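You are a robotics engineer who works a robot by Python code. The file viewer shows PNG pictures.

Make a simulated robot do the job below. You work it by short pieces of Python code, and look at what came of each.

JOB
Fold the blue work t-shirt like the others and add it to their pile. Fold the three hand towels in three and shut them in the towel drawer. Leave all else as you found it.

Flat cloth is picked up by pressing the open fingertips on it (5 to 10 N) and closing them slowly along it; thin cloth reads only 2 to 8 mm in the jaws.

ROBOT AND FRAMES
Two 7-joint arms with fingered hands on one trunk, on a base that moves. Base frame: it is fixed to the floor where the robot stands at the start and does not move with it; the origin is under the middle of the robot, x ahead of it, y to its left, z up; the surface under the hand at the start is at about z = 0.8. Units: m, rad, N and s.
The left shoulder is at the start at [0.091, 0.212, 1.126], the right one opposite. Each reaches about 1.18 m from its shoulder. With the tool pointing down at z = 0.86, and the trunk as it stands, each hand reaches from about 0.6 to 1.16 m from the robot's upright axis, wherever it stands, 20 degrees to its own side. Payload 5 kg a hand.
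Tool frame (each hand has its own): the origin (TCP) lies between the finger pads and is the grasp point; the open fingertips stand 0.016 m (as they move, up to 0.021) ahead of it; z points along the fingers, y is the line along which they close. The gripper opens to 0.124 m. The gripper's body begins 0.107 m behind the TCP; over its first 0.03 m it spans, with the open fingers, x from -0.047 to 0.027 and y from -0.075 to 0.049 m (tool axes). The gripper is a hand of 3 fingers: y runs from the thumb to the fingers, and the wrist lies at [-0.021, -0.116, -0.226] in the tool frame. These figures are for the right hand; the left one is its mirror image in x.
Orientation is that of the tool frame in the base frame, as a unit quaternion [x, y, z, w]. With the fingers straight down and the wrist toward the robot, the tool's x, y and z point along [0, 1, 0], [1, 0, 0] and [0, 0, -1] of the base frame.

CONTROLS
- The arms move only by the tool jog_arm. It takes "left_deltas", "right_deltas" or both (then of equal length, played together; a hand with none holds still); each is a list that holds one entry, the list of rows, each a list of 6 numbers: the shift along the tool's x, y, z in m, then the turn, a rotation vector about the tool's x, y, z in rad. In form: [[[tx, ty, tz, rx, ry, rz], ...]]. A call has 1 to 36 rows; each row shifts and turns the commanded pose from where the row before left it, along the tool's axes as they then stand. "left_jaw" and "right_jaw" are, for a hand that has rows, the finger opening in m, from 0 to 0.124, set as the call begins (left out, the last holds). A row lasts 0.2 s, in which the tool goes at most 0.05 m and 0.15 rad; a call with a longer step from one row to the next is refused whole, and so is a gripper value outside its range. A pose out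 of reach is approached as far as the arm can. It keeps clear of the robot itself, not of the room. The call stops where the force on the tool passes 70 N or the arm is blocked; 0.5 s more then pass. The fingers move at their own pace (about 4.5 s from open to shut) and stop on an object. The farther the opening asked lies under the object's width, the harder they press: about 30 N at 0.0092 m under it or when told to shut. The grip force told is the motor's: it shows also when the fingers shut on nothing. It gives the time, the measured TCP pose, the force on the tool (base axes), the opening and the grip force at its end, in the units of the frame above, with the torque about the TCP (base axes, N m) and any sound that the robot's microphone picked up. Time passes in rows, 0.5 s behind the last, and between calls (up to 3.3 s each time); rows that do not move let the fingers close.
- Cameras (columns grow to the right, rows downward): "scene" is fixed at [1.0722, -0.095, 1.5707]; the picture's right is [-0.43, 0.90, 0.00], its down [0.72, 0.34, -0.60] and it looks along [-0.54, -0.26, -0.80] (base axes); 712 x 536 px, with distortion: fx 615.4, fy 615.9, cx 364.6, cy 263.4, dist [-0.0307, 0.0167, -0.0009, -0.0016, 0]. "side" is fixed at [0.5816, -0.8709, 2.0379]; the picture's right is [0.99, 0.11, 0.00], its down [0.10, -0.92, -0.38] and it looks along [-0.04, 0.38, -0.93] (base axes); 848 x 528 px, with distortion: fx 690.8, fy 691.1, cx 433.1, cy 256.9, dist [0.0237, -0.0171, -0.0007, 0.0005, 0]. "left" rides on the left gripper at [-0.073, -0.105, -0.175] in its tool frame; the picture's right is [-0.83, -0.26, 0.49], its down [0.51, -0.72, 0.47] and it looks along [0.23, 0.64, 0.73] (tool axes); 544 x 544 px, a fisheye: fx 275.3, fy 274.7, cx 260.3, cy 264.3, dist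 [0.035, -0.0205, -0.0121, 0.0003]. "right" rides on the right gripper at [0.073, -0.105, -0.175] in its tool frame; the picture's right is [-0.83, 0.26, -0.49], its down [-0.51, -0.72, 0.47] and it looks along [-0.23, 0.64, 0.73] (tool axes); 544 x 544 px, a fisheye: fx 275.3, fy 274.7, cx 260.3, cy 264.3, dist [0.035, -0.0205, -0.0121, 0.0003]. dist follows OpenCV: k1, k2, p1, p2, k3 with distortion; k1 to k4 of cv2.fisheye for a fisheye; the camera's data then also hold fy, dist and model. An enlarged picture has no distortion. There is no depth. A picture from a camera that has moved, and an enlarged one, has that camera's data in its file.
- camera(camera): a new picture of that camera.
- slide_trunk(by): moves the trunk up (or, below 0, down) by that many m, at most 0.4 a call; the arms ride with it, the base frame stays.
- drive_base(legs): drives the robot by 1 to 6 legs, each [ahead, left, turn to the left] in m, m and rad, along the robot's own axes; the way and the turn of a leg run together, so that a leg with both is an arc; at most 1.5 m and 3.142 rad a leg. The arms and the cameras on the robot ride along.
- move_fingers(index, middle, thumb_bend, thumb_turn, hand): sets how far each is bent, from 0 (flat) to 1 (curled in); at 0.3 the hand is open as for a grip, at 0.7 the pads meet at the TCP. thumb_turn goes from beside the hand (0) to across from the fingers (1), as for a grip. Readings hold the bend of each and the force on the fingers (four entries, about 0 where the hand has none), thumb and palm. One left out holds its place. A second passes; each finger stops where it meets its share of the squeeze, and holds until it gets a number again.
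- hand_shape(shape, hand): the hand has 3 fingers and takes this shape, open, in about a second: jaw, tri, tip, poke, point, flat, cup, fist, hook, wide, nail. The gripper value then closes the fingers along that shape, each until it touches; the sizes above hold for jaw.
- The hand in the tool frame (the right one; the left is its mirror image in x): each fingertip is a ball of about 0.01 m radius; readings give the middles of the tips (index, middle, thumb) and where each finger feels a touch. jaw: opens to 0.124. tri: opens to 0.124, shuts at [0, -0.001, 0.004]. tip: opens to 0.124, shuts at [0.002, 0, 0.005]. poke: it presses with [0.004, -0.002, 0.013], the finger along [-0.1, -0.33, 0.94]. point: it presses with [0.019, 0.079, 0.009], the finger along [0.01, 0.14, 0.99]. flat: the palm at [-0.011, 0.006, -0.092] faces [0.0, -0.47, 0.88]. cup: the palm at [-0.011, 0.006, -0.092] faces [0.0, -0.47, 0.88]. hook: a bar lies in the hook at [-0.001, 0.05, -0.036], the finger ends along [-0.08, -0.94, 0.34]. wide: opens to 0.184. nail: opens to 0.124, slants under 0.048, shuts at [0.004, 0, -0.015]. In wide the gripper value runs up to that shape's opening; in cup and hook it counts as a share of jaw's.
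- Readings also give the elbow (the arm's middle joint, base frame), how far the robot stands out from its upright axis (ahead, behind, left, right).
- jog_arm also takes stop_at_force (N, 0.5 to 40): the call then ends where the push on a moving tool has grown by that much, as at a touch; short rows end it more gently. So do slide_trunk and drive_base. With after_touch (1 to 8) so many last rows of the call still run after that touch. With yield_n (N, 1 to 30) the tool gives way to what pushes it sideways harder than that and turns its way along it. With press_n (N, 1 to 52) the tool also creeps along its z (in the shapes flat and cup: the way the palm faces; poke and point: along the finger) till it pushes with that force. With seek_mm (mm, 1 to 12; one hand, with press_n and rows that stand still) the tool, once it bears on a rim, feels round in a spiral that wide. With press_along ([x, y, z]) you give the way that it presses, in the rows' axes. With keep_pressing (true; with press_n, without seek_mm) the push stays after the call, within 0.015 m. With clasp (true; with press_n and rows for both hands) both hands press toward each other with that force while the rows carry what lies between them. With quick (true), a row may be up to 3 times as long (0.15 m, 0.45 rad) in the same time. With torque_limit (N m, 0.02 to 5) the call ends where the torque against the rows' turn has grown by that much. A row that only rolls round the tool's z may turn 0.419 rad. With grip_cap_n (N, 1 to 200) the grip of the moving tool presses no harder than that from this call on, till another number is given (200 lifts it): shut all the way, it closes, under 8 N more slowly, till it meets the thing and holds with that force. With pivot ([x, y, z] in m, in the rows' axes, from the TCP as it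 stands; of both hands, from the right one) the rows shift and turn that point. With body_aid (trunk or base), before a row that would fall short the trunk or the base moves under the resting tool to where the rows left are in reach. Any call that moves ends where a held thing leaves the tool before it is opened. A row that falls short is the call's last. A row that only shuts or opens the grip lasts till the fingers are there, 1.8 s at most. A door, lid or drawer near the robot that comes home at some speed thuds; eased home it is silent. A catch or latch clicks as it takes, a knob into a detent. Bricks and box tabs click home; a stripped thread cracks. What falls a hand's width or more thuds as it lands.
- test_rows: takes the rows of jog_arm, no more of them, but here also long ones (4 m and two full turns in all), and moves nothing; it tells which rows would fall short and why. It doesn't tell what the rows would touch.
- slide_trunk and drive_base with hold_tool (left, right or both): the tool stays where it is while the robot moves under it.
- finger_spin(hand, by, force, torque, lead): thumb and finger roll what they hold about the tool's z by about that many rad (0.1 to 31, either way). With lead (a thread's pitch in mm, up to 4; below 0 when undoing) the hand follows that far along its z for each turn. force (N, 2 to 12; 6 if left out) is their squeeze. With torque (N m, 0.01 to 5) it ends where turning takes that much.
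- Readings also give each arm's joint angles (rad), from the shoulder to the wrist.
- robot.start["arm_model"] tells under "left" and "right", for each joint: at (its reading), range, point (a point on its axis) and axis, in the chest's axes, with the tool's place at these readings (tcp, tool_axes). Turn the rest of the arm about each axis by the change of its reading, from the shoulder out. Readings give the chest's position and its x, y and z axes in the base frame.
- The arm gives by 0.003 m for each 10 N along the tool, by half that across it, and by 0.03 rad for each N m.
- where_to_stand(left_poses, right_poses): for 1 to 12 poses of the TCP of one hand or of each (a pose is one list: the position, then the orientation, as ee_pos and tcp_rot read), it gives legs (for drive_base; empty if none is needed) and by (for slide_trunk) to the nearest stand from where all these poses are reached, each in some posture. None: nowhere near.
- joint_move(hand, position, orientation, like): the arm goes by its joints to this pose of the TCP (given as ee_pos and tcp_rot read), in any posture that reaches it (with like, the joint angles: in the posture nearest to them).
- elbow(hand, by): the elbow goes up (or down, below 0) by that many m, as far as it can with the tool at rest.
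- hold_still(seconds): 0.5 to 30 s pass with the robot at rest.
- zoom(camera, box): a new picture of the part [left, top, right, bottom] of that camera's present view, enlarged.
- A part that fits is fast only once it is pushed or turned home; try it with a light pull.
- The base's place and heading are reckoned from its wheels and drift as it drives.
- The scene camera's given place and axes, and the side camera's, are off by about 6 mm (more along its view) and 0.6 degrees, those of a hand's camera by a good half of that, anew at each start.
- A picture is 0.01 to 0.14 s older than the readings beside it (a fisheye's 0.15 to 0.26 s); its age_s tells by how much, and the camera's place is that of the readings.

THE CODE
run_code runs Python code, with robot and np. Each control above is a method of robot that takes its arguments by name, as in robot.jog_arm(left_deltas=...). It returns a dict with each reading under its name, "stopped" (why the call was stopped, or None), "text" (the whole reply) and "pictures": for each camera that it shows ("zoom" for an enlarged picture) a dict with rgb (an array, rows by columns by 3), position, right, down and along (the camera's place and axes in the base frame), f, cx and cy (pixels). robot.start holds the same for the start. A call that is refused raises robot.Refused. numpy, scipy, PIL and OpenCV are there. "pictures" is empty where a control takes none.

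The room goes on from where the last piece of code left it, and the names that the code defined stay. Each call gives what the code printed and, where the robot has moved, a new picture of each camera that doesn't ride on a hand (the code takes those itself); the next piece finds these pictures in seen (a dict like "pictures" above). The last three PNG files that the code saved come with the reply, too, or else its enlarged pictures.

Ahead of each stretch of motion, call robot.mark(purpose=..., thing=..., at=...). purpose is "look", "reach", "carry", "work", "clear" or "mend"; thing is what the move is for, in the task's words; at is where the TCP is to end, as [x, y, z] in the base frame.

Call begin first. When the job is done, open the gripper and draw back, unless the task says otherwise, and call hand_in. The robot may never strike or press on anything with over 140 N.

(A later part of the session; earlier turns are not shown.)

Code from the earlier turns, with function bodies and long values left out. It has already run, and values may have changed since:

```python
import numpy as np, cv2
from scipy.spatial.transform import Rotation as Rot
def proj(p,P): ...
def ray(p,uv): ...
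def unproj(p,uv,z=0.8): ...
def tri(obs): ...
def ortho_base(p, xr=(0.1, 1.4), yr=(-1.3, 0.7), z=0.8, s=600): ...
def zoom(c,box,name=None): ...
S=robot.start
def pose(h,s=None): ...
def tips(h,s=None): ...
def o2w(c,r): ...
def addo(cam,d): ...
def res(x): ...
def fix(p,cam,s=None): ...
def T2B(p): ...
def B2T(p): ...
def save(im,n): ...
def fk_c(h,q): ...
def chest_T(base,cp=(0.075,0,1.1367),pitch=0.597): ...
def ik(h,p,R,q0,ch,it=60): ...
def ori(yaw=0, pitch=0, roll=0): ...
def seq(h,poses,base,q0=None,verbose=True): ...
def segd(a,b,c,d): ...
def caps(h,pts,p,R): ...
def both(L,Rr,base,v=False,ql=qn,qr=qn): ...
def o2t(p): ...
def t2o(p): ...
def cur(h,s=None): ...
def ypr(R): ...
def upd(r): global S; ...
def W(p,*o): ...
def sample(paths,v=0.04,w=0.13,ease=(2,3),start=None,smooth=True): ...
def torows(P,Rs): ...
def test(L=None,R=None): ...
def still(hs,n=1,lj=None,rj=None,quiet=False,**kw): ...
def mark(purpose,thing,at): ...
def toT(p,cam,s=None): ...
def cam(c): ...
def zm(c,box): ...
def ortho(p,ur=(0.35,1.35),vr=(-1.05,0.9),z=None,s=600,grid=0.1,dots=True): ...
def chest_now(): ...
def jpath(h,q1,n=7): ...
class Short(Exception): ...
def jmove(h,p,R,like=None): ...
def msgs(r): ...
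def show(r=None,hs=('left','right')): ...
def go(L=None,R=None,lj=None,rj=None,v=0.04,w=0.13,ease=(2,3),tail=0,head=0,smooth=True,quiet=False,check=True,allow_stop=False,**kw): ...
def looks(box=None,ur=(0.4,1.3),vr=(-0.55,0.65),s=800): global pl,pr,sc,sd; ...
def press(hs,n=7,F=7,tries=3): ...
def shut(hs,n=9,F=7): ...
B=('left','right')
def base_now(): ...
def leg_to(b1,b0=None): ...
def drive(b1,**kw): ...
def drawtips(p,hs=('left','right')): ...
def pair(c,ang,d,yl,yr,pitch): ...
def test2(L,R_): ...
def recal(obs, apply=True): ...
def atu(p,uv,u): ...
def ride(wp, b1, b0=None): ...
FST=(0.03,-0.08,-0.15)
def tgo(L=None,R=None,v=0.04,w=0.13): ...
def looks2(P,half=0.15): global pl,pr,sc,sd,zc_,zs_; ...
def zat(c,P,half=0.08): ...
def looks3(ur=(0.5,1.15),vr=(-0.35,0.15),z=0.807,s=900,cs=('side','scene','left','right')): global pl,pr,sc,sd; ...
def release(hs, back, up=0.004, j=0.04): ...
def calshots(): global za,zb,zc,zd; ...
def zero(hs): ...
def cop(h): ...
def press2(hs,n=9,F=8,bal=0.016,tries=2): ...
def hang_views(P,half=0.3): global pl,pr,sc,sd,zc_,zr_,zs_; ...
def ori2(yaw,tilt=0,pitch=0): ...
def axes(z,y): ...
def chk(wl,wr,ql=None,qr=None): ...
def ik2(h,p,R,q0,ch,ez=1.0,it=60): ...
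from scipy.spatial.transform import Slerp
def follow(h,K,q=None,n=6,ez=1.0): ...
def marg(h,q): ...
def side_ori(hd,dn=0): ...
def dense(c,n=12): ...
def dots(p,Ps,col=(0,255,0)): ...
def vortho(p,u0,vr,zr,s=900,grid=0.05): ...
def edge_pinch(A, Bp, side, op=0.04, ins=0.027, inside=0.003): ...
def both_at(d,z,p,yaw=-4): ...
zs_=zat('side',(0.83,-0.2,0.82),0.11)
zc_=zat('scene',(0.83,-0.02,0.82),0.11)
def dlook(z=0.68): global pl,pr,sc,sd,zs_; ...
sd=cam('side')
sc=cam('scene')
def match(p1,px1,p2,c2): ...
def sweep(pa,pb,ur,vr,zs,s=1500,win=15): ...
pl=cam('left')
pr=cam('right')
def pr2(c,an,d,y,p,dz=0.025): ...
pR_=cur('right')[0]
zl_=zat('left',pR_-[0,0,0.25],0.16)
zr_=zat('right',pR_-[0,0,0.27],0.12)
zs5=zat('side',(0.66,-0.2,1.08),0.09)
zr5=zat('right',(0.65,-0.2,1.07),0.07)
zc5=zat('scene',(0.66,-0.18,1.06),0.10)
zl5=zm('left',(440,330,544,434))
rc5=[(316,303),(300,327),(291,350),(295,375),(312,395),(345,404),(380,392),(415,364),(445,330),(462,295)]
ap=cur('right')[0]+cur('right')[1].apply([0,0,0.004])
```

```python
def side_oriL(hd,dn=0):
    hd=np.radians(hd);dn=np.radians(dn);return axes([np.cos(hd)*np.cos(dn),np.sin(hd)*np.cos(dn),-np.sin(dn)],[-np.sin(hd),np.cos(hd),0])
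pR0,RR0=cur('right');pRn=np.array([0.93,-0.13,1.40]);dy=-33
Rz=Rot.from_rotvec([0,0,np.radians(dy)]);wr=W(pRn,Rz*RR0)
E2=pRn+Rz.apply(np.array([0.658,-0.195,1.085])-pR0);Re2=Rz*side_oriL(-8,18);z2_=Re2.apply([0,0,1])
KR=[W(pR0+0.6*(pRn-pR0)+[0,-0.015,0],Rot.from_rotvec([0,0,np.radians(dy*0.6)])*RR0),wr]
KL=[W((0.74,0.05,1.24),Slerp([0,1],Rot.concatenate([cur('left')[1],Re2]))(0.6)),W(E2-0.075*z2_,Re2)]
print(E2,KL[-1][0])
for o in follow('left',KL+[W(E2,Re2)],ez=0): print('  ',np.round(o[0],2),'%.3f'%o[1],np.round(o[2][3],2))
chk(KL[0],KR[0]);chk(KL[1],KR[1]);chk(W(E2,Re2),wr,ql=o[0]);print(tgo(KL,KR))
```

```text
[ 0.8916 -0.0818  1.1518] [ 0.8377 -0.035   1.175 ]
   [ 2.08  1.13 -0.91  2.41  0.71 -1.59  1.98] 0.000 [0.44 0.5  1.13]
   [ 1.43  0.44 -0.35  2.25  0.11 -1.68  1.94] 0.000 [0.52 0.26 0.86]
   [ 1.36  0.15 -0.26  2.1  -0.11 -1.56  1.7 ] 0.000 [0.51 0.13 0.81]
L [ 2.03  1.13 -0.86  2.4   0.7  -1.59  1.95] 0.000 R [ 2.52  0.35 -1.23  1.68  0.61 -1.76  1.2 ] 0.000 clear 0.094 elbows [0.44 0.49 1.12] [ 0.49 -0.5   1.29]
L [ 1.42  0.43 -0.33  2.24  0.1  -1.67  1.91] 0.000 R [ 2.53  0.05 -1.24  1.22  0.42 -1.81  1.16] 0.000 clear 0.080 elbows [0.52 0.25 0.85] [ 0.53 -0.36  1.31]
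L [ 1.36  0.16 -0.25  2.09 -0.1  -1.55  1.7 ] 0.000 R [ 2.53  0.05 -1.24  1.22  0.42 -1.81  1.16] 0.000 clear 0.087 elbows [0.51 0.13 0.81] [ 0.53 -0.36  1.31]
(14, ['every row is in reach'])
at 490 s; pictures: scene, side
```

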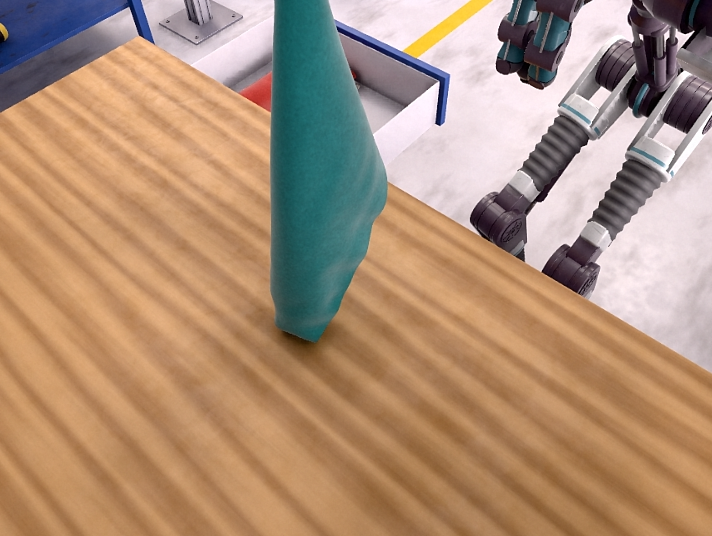

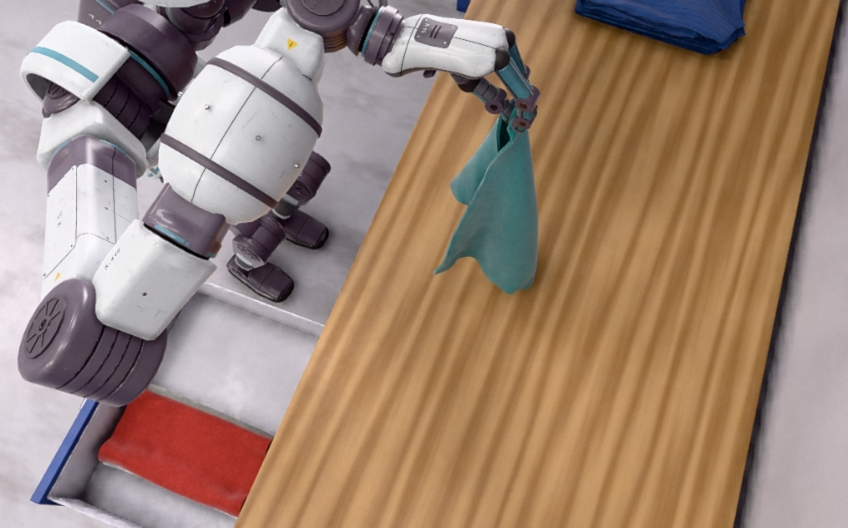

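```python
pRn=np.array([0.94,-0.17,1.46]);dy=-38
Rz=Rot.from_rotvec([0,0,np.radians(dy)]);wr=W(pRn,Rz*RR0)
E2=pRn+Rz.apply(np.array([0.658,-0.195,1.085])-pR0);Re2=Rz*side_oriL(-8,18);z2_=Re2.apply([0,0,1])
KR=[W(pR0+0.6*(pRn-pR0)+[0,-0.015,0],Rot.from_rotvec([0,0,np.radians(dy*0.6)])*RR0),wr]
KL=[W((0.765,0.02,1.27),Slerp([0,1],Rot.concatenate([cur('left')[1],Re2]))(0.6)),W(E2-0.075*z2_,Re2)]
for o in follow('left',KL+[W(E2,Re2)],ez=0): print('  ',np.round(o[0],2),'%.3f'%o[1],np.round(o[2][3],2))
chk(KL[0],KR[0]);chk(KL[1],KR[1])
mark('mend','green hand towel',E2)
go(KL,KR,lj=0.068,v=0.032,w=0.11)
print('elbow',o2t(np.array(S['left_elbow'])))
def eviews():
    global pl,pr,sd,sc,zs_,zc_,zr_,zl_
    pl=cam('left');pr=cam('right');sd=cam('side');sc=cam('scene')
    zs_=zat('side',E2,0.11);zc_=zat('scene',E2,0.12);zr_=zat('right',E2,0.09);zl_=zat('left',E2,0.10)
    save(np.hstack([dots(zl_,[E2]),dots(zr_,[E2])]),'a.png');save(dots(zs_,[E2]),'b.png');save(dots(zc_,[E2]),'c.png')
eviews()
```

```text
[ 2.14  1.04 -0.92  2.3   0.75 -1.57  1.92] 0.000 [0.48 0.47 1.14]
   [ 1.65  0.54 -0.5   2.14  0.3  -1.63  2.05] 0.000 [0.56 0.29 0.94]
   [ 1.54  0.22 -0.35  2.01  0.05 -1.58  1.79] 0.000 [0.56 0.15 0.88]
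L [ 2.11  1.04 -0.89  2.29  0.74 -1.57  1.9 ] 0.000 R [ 2.54  0.34 -1.2   1.61  0.6  -1.78  1.15] 0.000 clear 0.086 elbows [0.47 0.47 1.13] [ 0.49 -0.5   1.31]
L [ 1.62  0.51 -0.45  2.14  0.28 -1.64  2.01] 0.000 R [ 2.56  0.   -1.13  1.04  0.31 -1.8   1.04] 0.000 clear 0.066 elbows [0.56 0.27 0.93] [ 0.52 -0.34  1.32]
rows 15
stopped: None | t 494.0 | []
  left [ 0.856 -0.068  1.235] [ 44.   0. -72.] F [ 1.   0.9 -0.1] w 0.0678 g 0.1 ff [0.0, 0.0, 0.0, 0.1, 0.0, 0.0] q [ 1.7   0.63 -0.59  2.14  0.36 -1.59  2.15]
  right [ 0.94  -0.171  1.46 ] [-38.2  38.3  -0.5] F [ 0.1  0.1 -0.6] w 0.0 g 30.1 ff [0.1, 0.0, 0.1, 0.0, 0.1, 0.0] q [ 2.76  0.05 -1.53  1.03  0.73 -1.69  1.23]
elbow [0.5536 0.3219 0.9761]
at 498 s; pictures: scene, side, a.png, b.png, c.png
```

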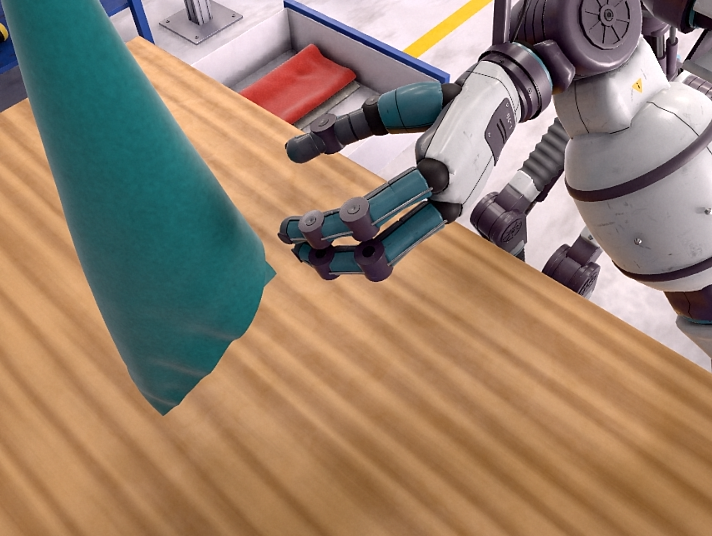

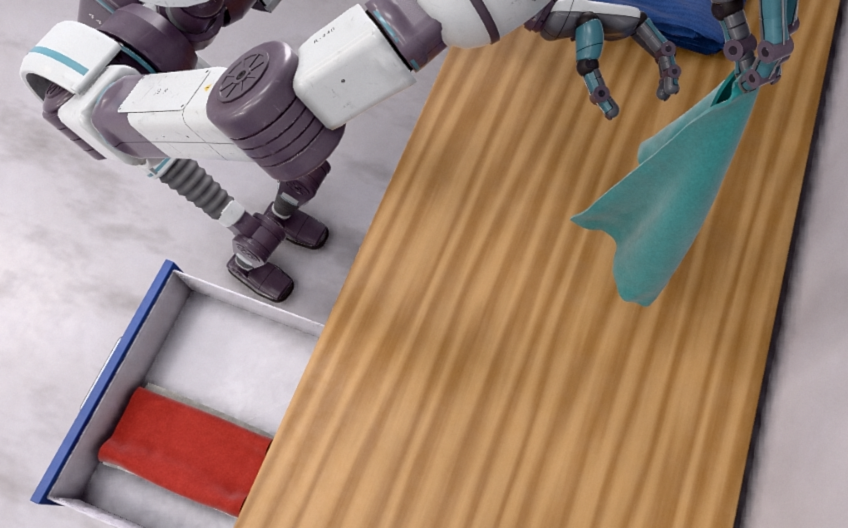

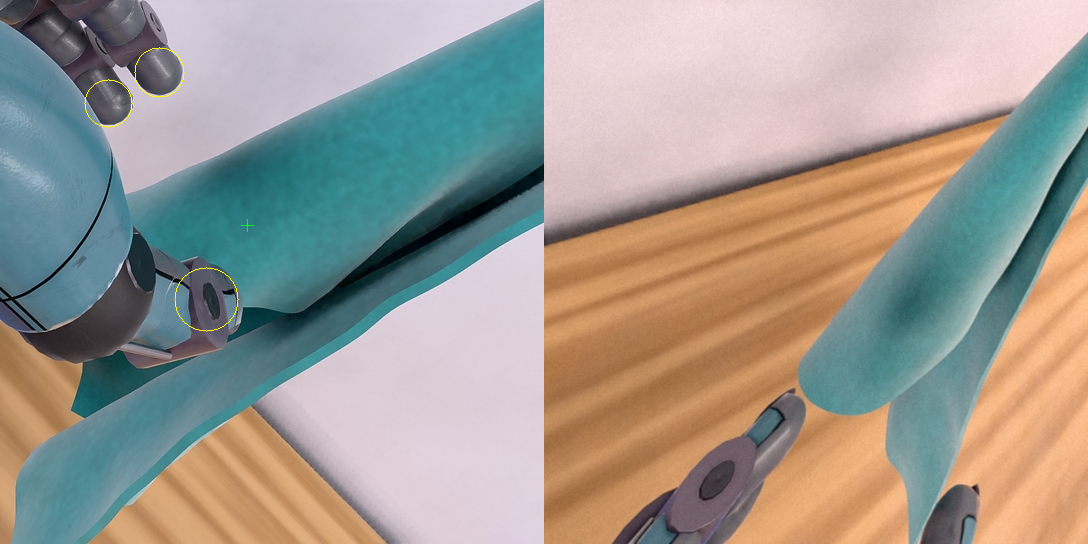

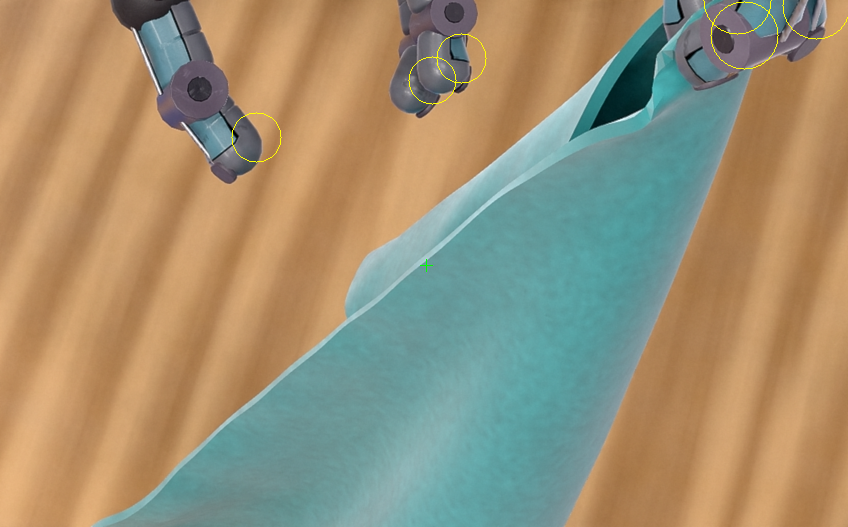

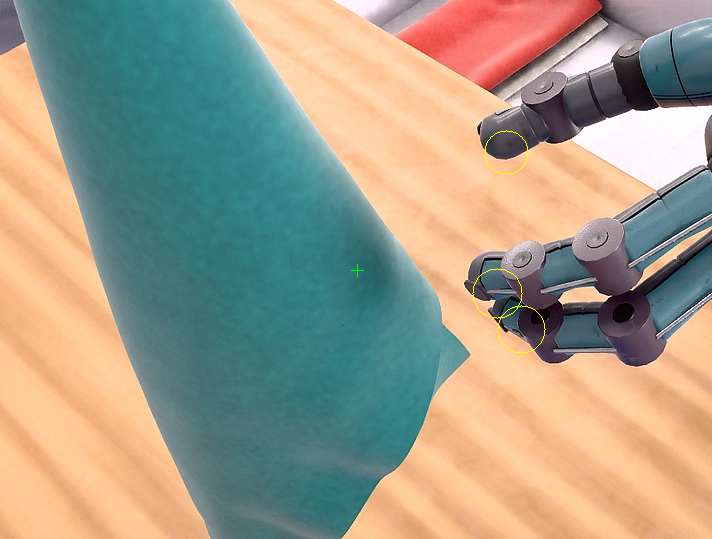

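```python
def matchT(p1,px1,p2,c2):
    c2=dense(c2,25)
    for px in px1:
        r=min((tri([(p1,px),(p2,q)])+(q,) for q in c2),key=lambda t:t[1][0]);print(' ',px,np.round(r[0],3),'tool',np.round(Re2.inv().apply(r[0]-E2),3),round(r[1][0],4),np.round(r[2]))
print('long edge');matchT(zl_,[(500,225),(400,290),(350,325),(300,357),(200,425)],zr_,[(540,190),(505,255),(480,295),(460,335),(440,380),(425,420),(405,480),(390,520)])
print('lobe hem');matchT(zl_,[(247,308),(270,309),(295,313),(320,300),(350,272)],zr_,[(256,375),(275,405),(310,415),(345,400),(400,358),(420,335),(440,300)])
print('scene hem');matchT(zc_,[(441,325),(440,365),(432,400),(418,440),(395,472)],zr_,[(290,310),(268,342),(256,375),(262,393),(275,405),(310,415),(345,400)])
def ring(p,px,zt=0.0):
    d=ray(p,px)[0];c=p['position'];n=Re2.apply([1,0,0]);t=(zt-(c-E2)@n)/(d@n);return np.round(Re2.inv().apply(c+t*d-E2),3)
print('silhouette at x=0 seen from above',[ring(zr_,q) for q in [(290,310),(268,342),(256,375),(275,405),(310,415),(345,400),(400,358),(420,335),(440,300)]])
```

```text
long edge
  (500, 225) [ 0.893 -0.166  1.297] tool [-0.089 -0.043 -0.002] 0.0 [531. 206.]
  (400, 290) [ 0.886 -0.165  1.254] tool [-0.046 -0.047  0.006] 0.0001 [504. 257.]
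  (350, 325) [ 0.885 -0.167  1.228] tool [-0.021 -0.049  0.014] 0.0001 [490. 278.]
  (300, 357) [ 0.881 -0.167  1.201] tool [ 0.004 -0.051  0.02 ] 0.0001 [475. 305.]
  (200, 425) [ 0.868 -0.164  1.147] tool [ 0.059 -0.059  0.026] 0.0001 [442. 374.]
lobe hem
  (247, 308) [ 0.895 -0.145  1.189] tool [ 0.018 -0.026  0.017] 0.0 [431. 316.]
  (270, 309) [ 0.898 -0.151  1.195] tool [ 0.011 -0.028  0.022] 0.0014 [440. 300.]
  (295, 313) [ 0.895 -0.152  1.204] tool [ 0.003 -0.03   0.018] 0.0061 [440. 300.]
  (320, 300) [ 0.892 -0.147  1.219] tool [-0.011 -0.03   0.008] 0.0088 [440. 300.]
  (350, 272) [ 0.887 -0.139  1.241] tool [-0.028 -0.028 -0.007] 0.0105 [440. 300.]
scene hem
  (441, 325) [ 0.914 -0.054  1.235] tool [-0.01   0.051 -0.046] 0.0 [261. 361.]
  (440, 365) [ 0.915 -0.059  1.204] tool [ 0.018  0.048 -0.032] 0.0 [258. 381.]
  (432, 400) [ 0.92  -0.065  1.177] tool [ 0.042  0.047 -0.017] 0.0 [259. 385.]
  (418, 440) [ 0.913 -0.098  1.101] tool [0.109 0.019 0.025] 0.0 [295. 411.]
  (395, 472) [ 0.914 -0.131  1.033] tool [ 0.166 -0.003  0.069] 0.0 [325. 409.]
silhouette at x=0 seen from above [array([ 0.   ,  0.056, -0.02 ]), array([-0.   ,  0.055, -0.033]), array([ 0.   ,  0.05 , -0.043]), array([-0.   ,  0.034, -0.049]), array([-0.   ,  0.017, -0.049]), array([-0.   ,  0.005, -0.041]), array([-0.   , -0.014, -0.021]), array([ 0.   , -0.02 , -0.009]), array([-0.   , -0.024,  0.011])]
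at 498 s; pictures: none, as the robot has not moved
```

```python
E3=E2+Re2.apply([-0.007,0.005,0.0])
go([W(E3,Re2)],None,v=0.02,quiet=True)
print('elbow',o2t(np.array(S['left_elbow'])))
still(['left'],13,lj=0.0)
eviews()
```

```text
elbow [0.5735 0.2753 0.9709]
stopped: None | t 506.2 | []
  left [ 0.911 -0.117  1.218] [ 44.   0. -72.] F [ 1.   1.1 -0.1] w 0.0 g 29.8 ff [0.1, 0.1, 0.1, 0.0, 0.0, 0.0] q [ 1.73  0.53 -0.66  1.98  0.27 -1.5   2.14]
at 509 s; pictures: scene, side, a.png, b.png, c.png
```

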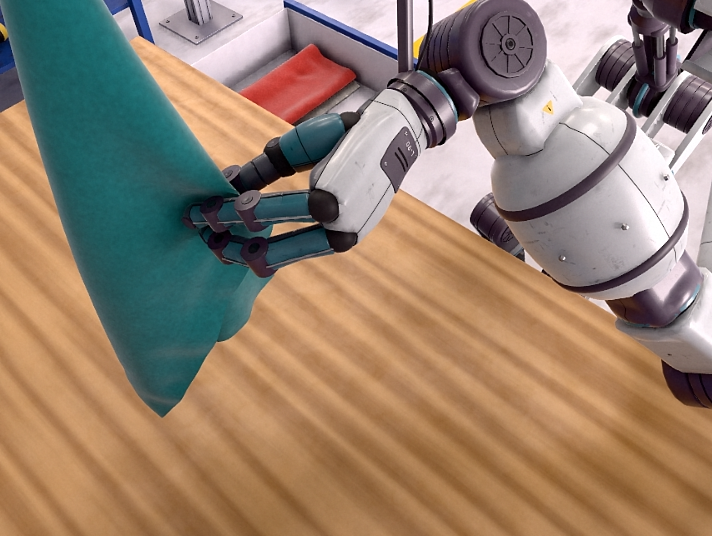

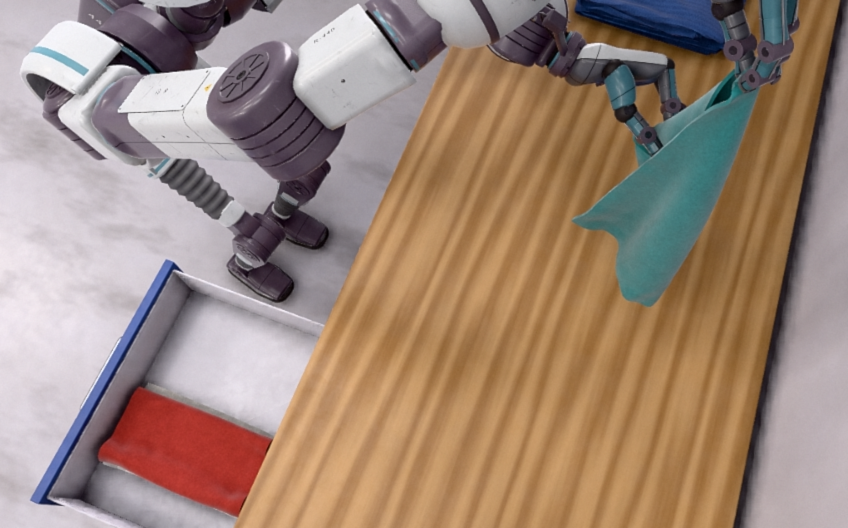

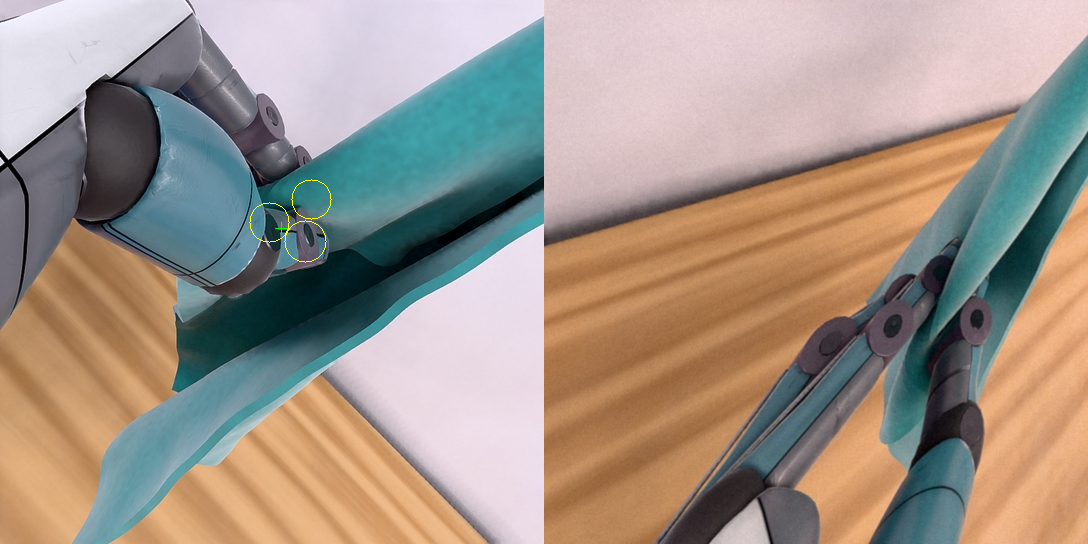

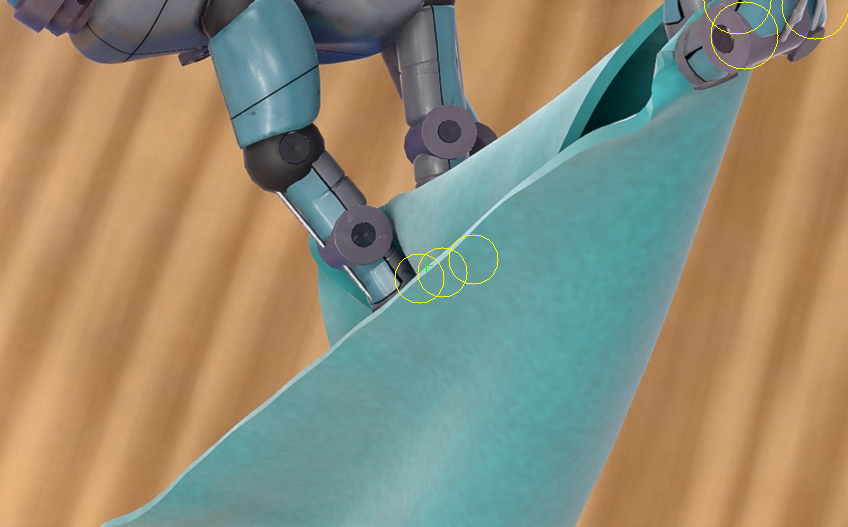

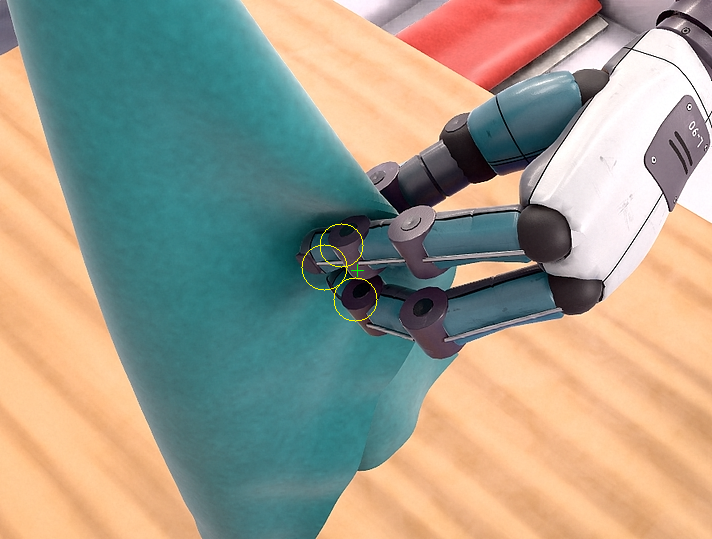

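```python
a0,b0=cur('left'),cur('right')
R1=W((0.73,-0.215,1.34),0,34);L1=W((0.73,0.007,1.23),0,26)
sL=Slerp([0,1],Rot.concatenate([a0[1],L1[1]]));sR=Slerp([0,1],Rot.concatenate([b0[1],R1[1]]))
d0=a0[0]-b0[0];d1=L1[0]-R1[0];KL=[];KR=[]
for t in (0.33,0.66,1):
    d=d0*(1-t)+d1*t;d*=(0.244 if t<1 else np.linalg.norm(d1))/np.linalg.norm(d);p=b0[0]*(1-t)+R1[0]*t+[0.03*np.sin(np.pi*t),0,0]
    KR.append(W(p,sR(t)));KL.append(W(p+d,sL(t)));chk(KL[-1],KR[-1])
mark('carry','green hand towel',R1[0])
go(KL,KR,v=0.028,w=0.1)
print('elbow',o2t(np.array(S['left_elbow'])))
hang_views((0.73,-0.1,1.1),0.4)
save(np.hstack([vortho(p,0.74,(-0.33,0.13),(0.82,1.39)) for p in (pl,pr,sc)]),'c.png')
```

```text
L [ 1.91  0.76 -0.83  2.05  0.53 -1.51  1.87] 0.000 R [ 2.53  0.22 -1.17  1.41  0.53 -1.76  1.08] 0.000 clear 0.084 elbows [0.55 0.37 1.05] [ 0.51 -0.44  1.31]
L [ 2.19  0.92 -1.07  2.13  0.78 -1.55  1.58] 0.000 R [ 2.5   0.43 -1.15  1.73  0.71 -1.69  1.11] 0.000 clear 0.070 elbows [0.51 0.42 1.15] [ 0.48 -0.54  1.28]
L [ 2.42  0.96 -1.19  2.25  0.96 -1.72  1.26] 0.000 R [ 2.44  0.63 -1.07  2.04  0.9  -1.6   1.1 ] 0.000 clear 0.065 elbows [0.49 0.44 1.22] [ 0.43 -0.62  1.25]
rows 16
stopped: None | t 512.8 | []
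  left [0.73  0.007 1.23 ] [ 0.  26.1 -0. ] F [ 0.5  0.  -0.3] w 0.0 g 29.8 ff [0.1, 0.1, 0.0, 0.0, 0.0, 0.1] q [ 2.18  0.87 -0.91  2.25  0.86 -1.86  1.14]
  right [ 0.729 -0.215  1.34 ] [-0.1 34.2  0.1] F [0.3 0.2 0. ] w 0.0 g 29.9 ff [0.1, 0.0, 0.1, 0.0, 0.1, 0.1] q [ 2.63  0.7  -1.3   2.04  0.98 -1.46  1.21]
elbow [0.526 0.409 1.154]
at 516 s; pictures: scene, side, a.png, b.png, c.png
```

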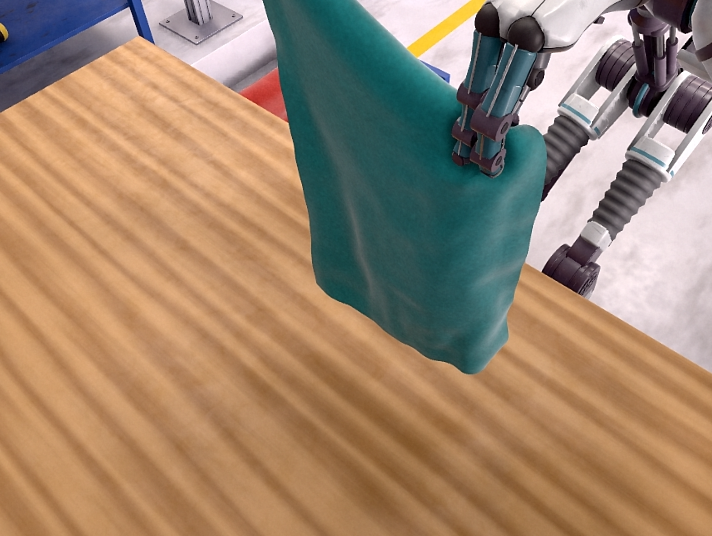

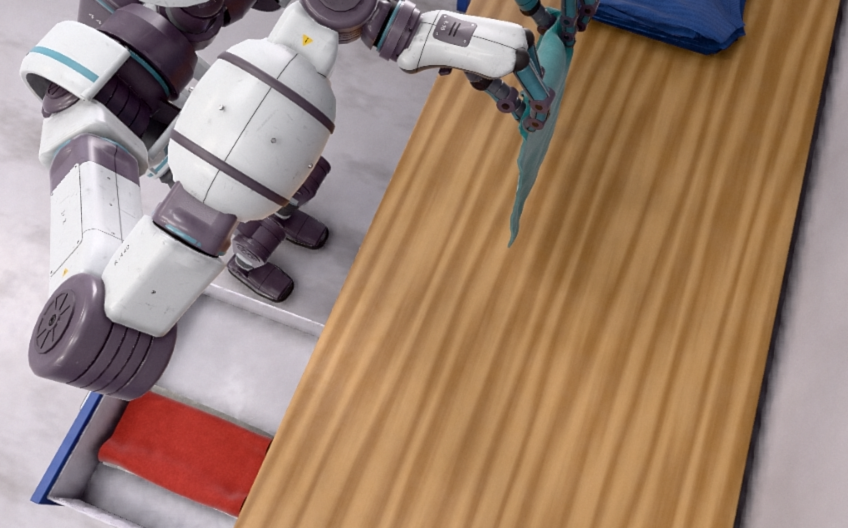

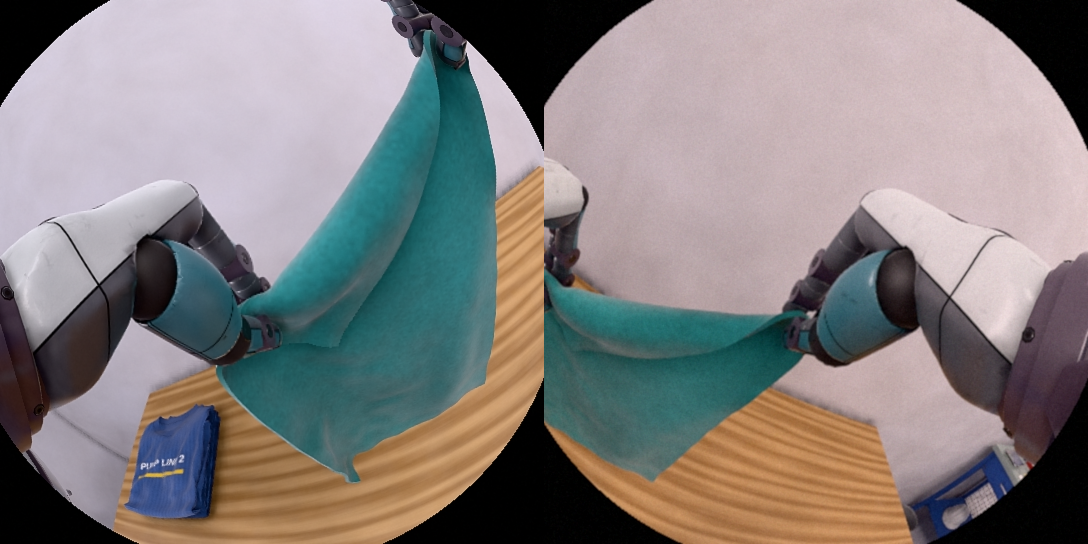

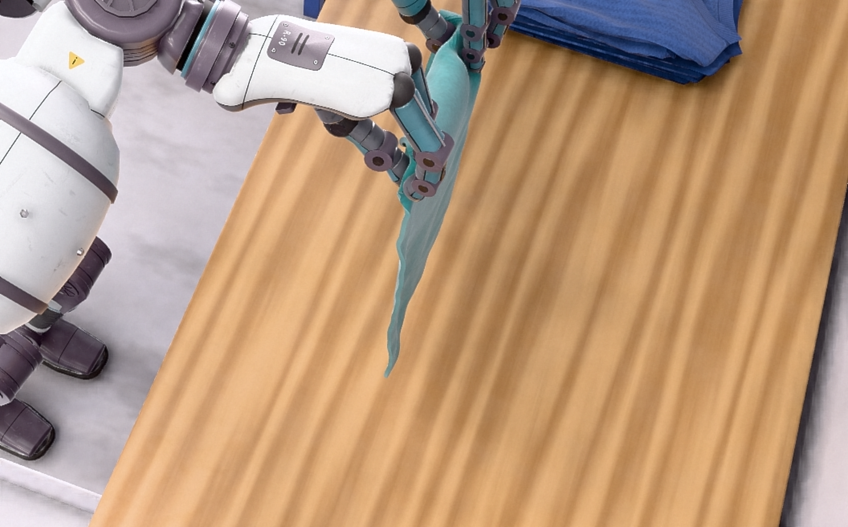

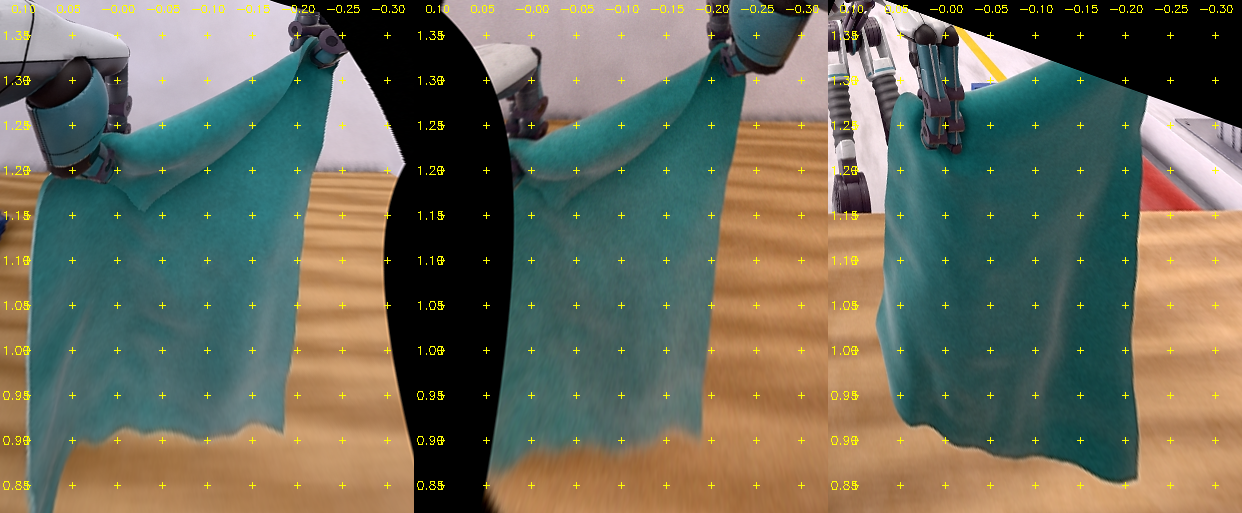

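```python
KL=[];KR=[]
for (u,z,pr_,al,pl_) in [(0.71,1.29,31,0,22),(0.712,1.24,28,2,18),(0.785,1.183,25,12,14),(0.95,1.06,17,28,6),(1.06,0.945,10,50,-4),(1.108,0.852,4,83,-12)]:
    KR.append(W((u,-0.212,z),0,pr_));KL.append(W((u-0.122*np.sin(np.radians(al)),0.003,z-0.122*np.cos(np.radians(al))),0,pl_))
    chk(KL[-1],KR[-1])
print([np.round(k[0],3) for k in KL])
mark('carry','green hand towel',KR[-1][0])
go(KL,KR,v=0.03,w=0.1)
looks3((0.6,1.2),(-0.32,0.15),cs=('side','scene','left'))
```

```text
L [ 2.38  0.98 -1.25  2.33  0.97 -1.71  1.34] 0.000 R [ 2.43  0.67 -1.13  2.13  0.93 -1.61  1.18] 0.000 clear 0.069 elbows [0.49 0.45 1.2 ] [ 0.42 -0.63  1.24]
L [ 2.33  1.   -1.29  2.34  0.97 -1.68  1.37] 0.000 R [ 2.39  0.69 -1.18  2.16  0.92 -1.59  1.22] 0.000 clear 0.067 elbows [0.49 0.45 1.18] [ 0.42 -0.64  1.23]
L [ 2.22  0.98 -1.31  2.23  0.9  -1.6   1.31] 0.000 R [ 2.27  0.64 -1.21  2.03  0.83 -1.5   1.15] 0.000 clear 0.063 elbows [0.5  0.44 1.15] [ 0.44 -0.62  1.18]
L [ 2.    0.86 -1.28  1.85  0.84 -1.42  1.1 ] 0.000 R [ 2.09  0.46 -1.22  1.57  0.76 -1.3   0.92] 0.000 clear 0.060 elbows [0.53 0.4  1.08] [ 0.5  -0.55  1.11]
L [ 1.93  0.72 -1.27  1.5   0.93 -1.34  0.91] 0.000 R [ 2.02  0.25 -1.22  1.09  0.79 -1.11  0.7 ] 0.000 clear 0.050 elbows [0.56 0.34 1.05] [ 0.54 -0.46  1.07]
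L [ 1.95  0.64 -1.29  1.29  1.05 -1.35  0.79] 0.000 R [ 2.    0.06 -1.24  0.64  0.9  -0.97  0.48] 0.000 clear 0.049 elbows [0.58 0.31 1.05] [ 0.56 -0.37  1.06]
[array([0.71 , 0.003, 1.168]), array([0.708, 0.003, 1.118]), array([0.76 , 0.003, 1.064]), array([0.893, 0.003, 0.952]), array([0.967, 0.003, 0.867]), array([0.987, 0.003, 0.837])]
rows 26
stopped: None | t 522.3 | []
  left [0.987 0.002 0.837] [  0.  -11.7  -0.2] F [0.8 0.3 0. ] w 0.0 g 30.0 ff [0.0, 0.0, 0.0, 0.0, 0.0, 0.0] q [ 1.87  0.62 -1.15  1.3   0.97 -1.41  0.76]
  right [ 1.107 -0.212  0.852] [-0.2  4.   0.1] F [0.1 0.4 0.1] w 0.0 g 30.0 ff [0.0, 0.1, 0.0, 0.0, 0.0, 0.0] q [ 2.08  0.08 -1.51  0.65  1.13 -0.9   0.55]
at 522 s; pictures: scene, side, a.png, b.png
```

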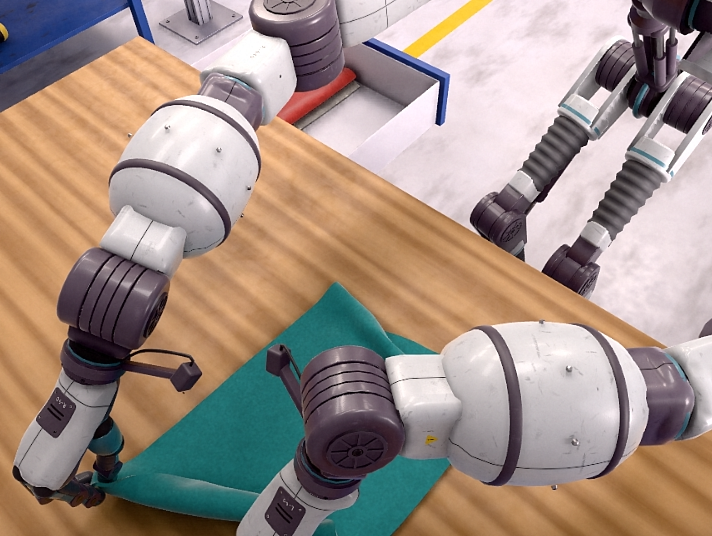

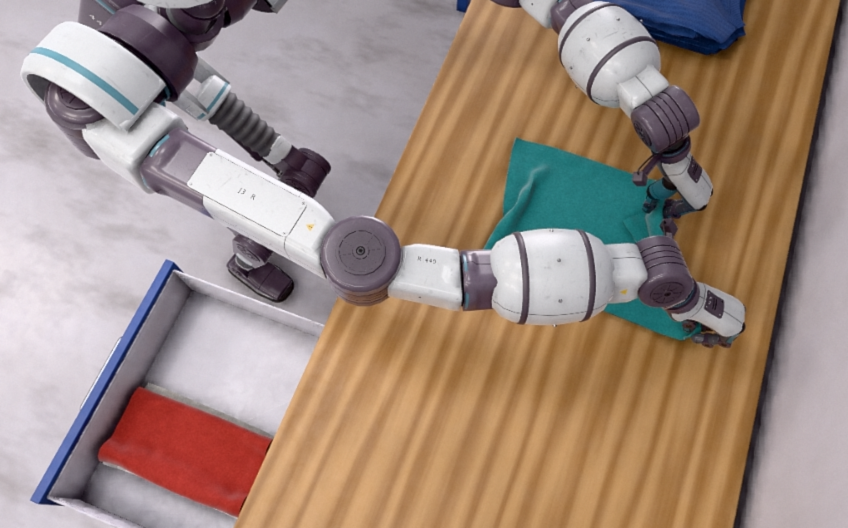

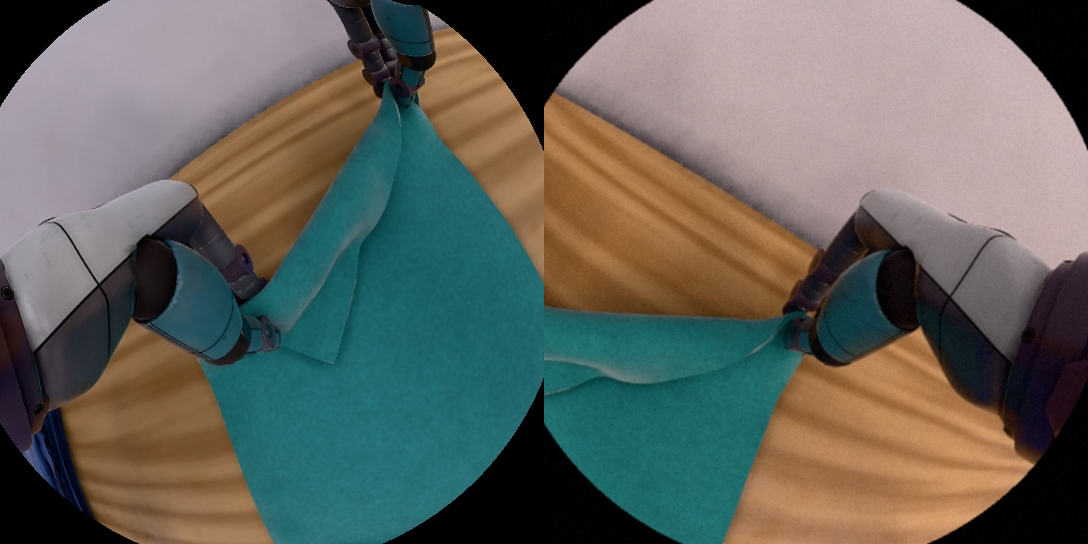

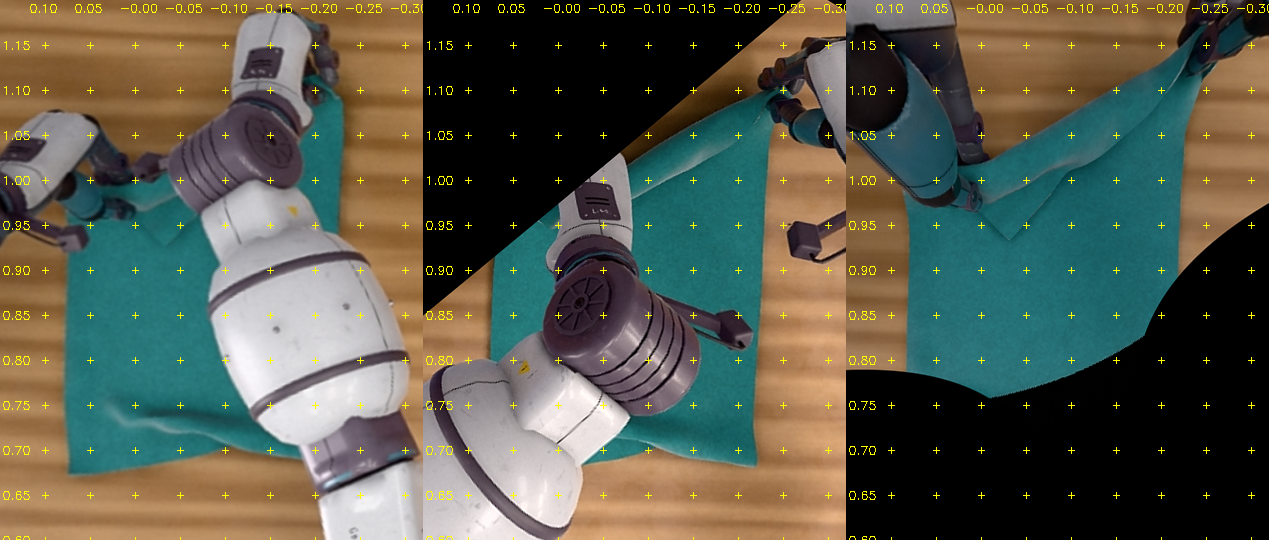

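```python
mark('clear','green hand towel',cur('left')[0]+[0,0,0.03])
release(B,(0.004,0,0),0.014,0.052)
a=np.array([0.839,0.045]);b=np.array([0.832,-0.186]);yw=-1.7
pL_,pR_=cur('left')[0],cur('right')[0]
mark('reach','green hand towel',(*a,0.822))
go([W(pL_+[-0.004,0.003,0.035],0,-8),W((0.90,0.032,0.885),-1,-2),W((*a,0.848),yw,0.5)],[W(pR_+[-0.01,0,0.035],0,4),W((0.95,-0.195,0.895),-1,2),W((*b,0.848),yw,0.5)],v=0.03)
looks3((0.62,1.17),(-0.3,0.15),z=0.808)
```

```text
rows 14
stopped: None | t 528.3 | []
  left [0.839 0.045 0.848] [-1.8  0.2  0.3] F [ 0.2  0.6 -0.4] w 0.0527 g 0.1 ff [0.0, 0.1, 0.0, 0.0, 0.1, 0.0] q [ 1.74  0.95 -1.15  1.94  0.81 -1.39  1.05]
  right [ 0.832 -0.188  0.849] [-1.3  0.5  0.1] F [0.2 0.3 0.3] w 0.0521 g 0.2 ff [0.0, 0.0, 0.0, 0.0, 0.0, 0.0] q [ 2.11  0.54 -1.61  1.77  0.9  -1.25  1.23]
at 528 s; pictures: scene, side, a.png, b.png
```

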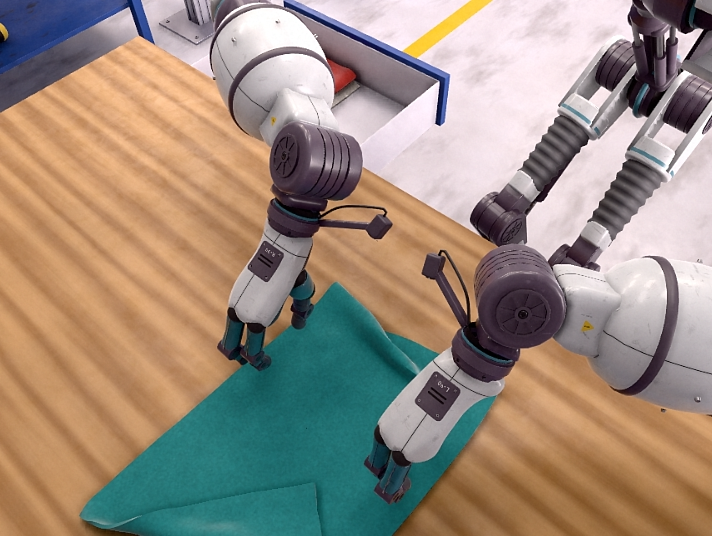

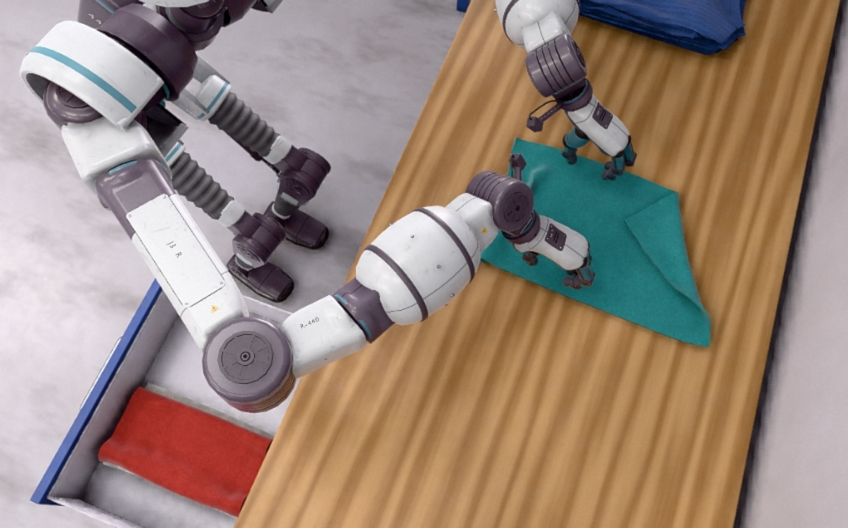

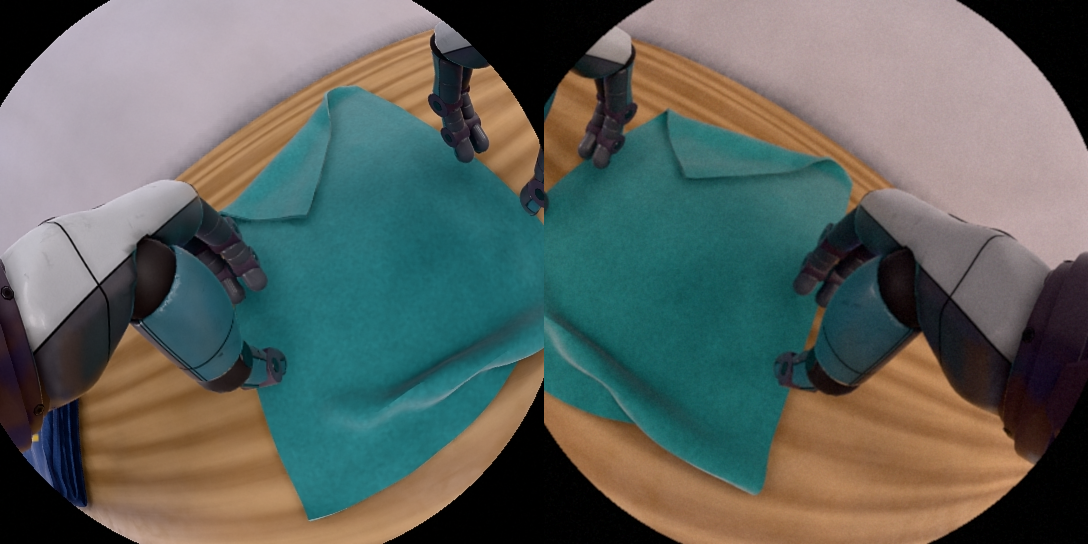

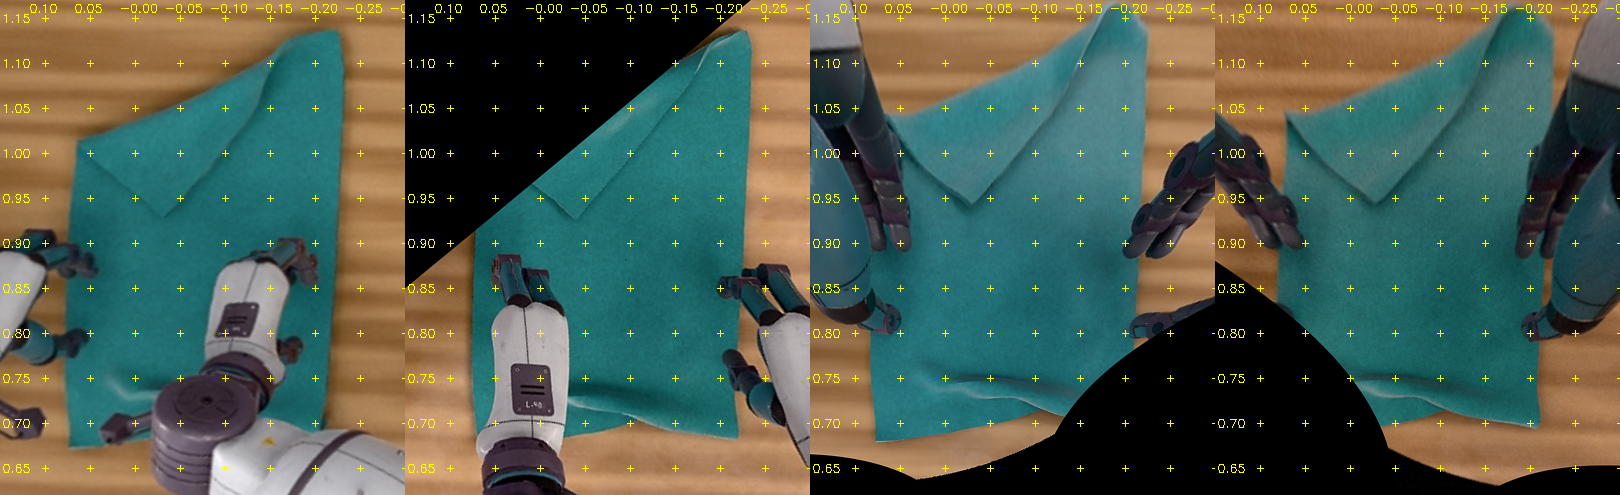

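```python
a=np.array([0.837,0.049]);b=np.array([0.829,-0.181]);yw=-2.4
go([W((*a,0.829),yw,0.5)],[W((*b,0.829),yw,0.5)],v=0.015,tail=2,quiet=True)
ok=press2(B);print(ok)
if ok: shut(B,11)
pl=cam('left');pr=cam('right')
za=zat('left',cur('right')[0],0.06);zb=zat('right',cur('left')[0],0.06);save(np.hstack([za['rgb'],zb['rgb']]),'b.png');save(np.hstack([pl['rgb'],pr['rgb']]),'a.png')
```

```text
stopped: None | t 531.8 | []
  left [0.836 0.049 0.82 ] [-2.4  0.7 -0.1] F [1.7 0.4 8. ] w 0.0521 g 0.0 ff [0.0, 0.0, 0.1, 0.1, 0.0, 0.1] q [ 1.7   0.96 -1.15  1.95  0.77 -1.34  1.05]
  right [ 0.829 -0.18   0.821] [-2.6  0.6  0. ] F [-0.4  0.2  8.1] w 0.05 g 0.1 ff [0.0, 0.0, 0.1, 0.0, 0.0, 0.0] q [ 2.08  0.52 -1.63  1.77  0.85 -1.25  1.28]
  centre of pressure (x,y,F) {'left': array([ 0.003, -0.012,  8.086]), 'right': array([-0.004,  0.001,  7.706])}
True
stopped: None | t 536.4 | []
  left [0.837 0.049 0.821] [-2.4  0.6 -0.2] F [0.4 0.9 6.8] w 0.0 g 30.1 ff [0.1, 0.1, 0.0, 0.0, 0.0, 0.1] q [ 1.7   0.96 -1.15  1.95  0.77 -1.34  1.05]
  right [ 0.829 -0.181  0.821] [-2.6  0.6  0. ] F [ 0.8 -0.1  7.2] w 0.0 g 29.9 ff [0.0, 0.0, 0.0, 0.1, 0.1, 0.0] q [ 2.08  0.52 -1.62  1.77  0.85 -1.25  1.28]
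at 536 s; pictures: scene, side, b.png, a.png
```

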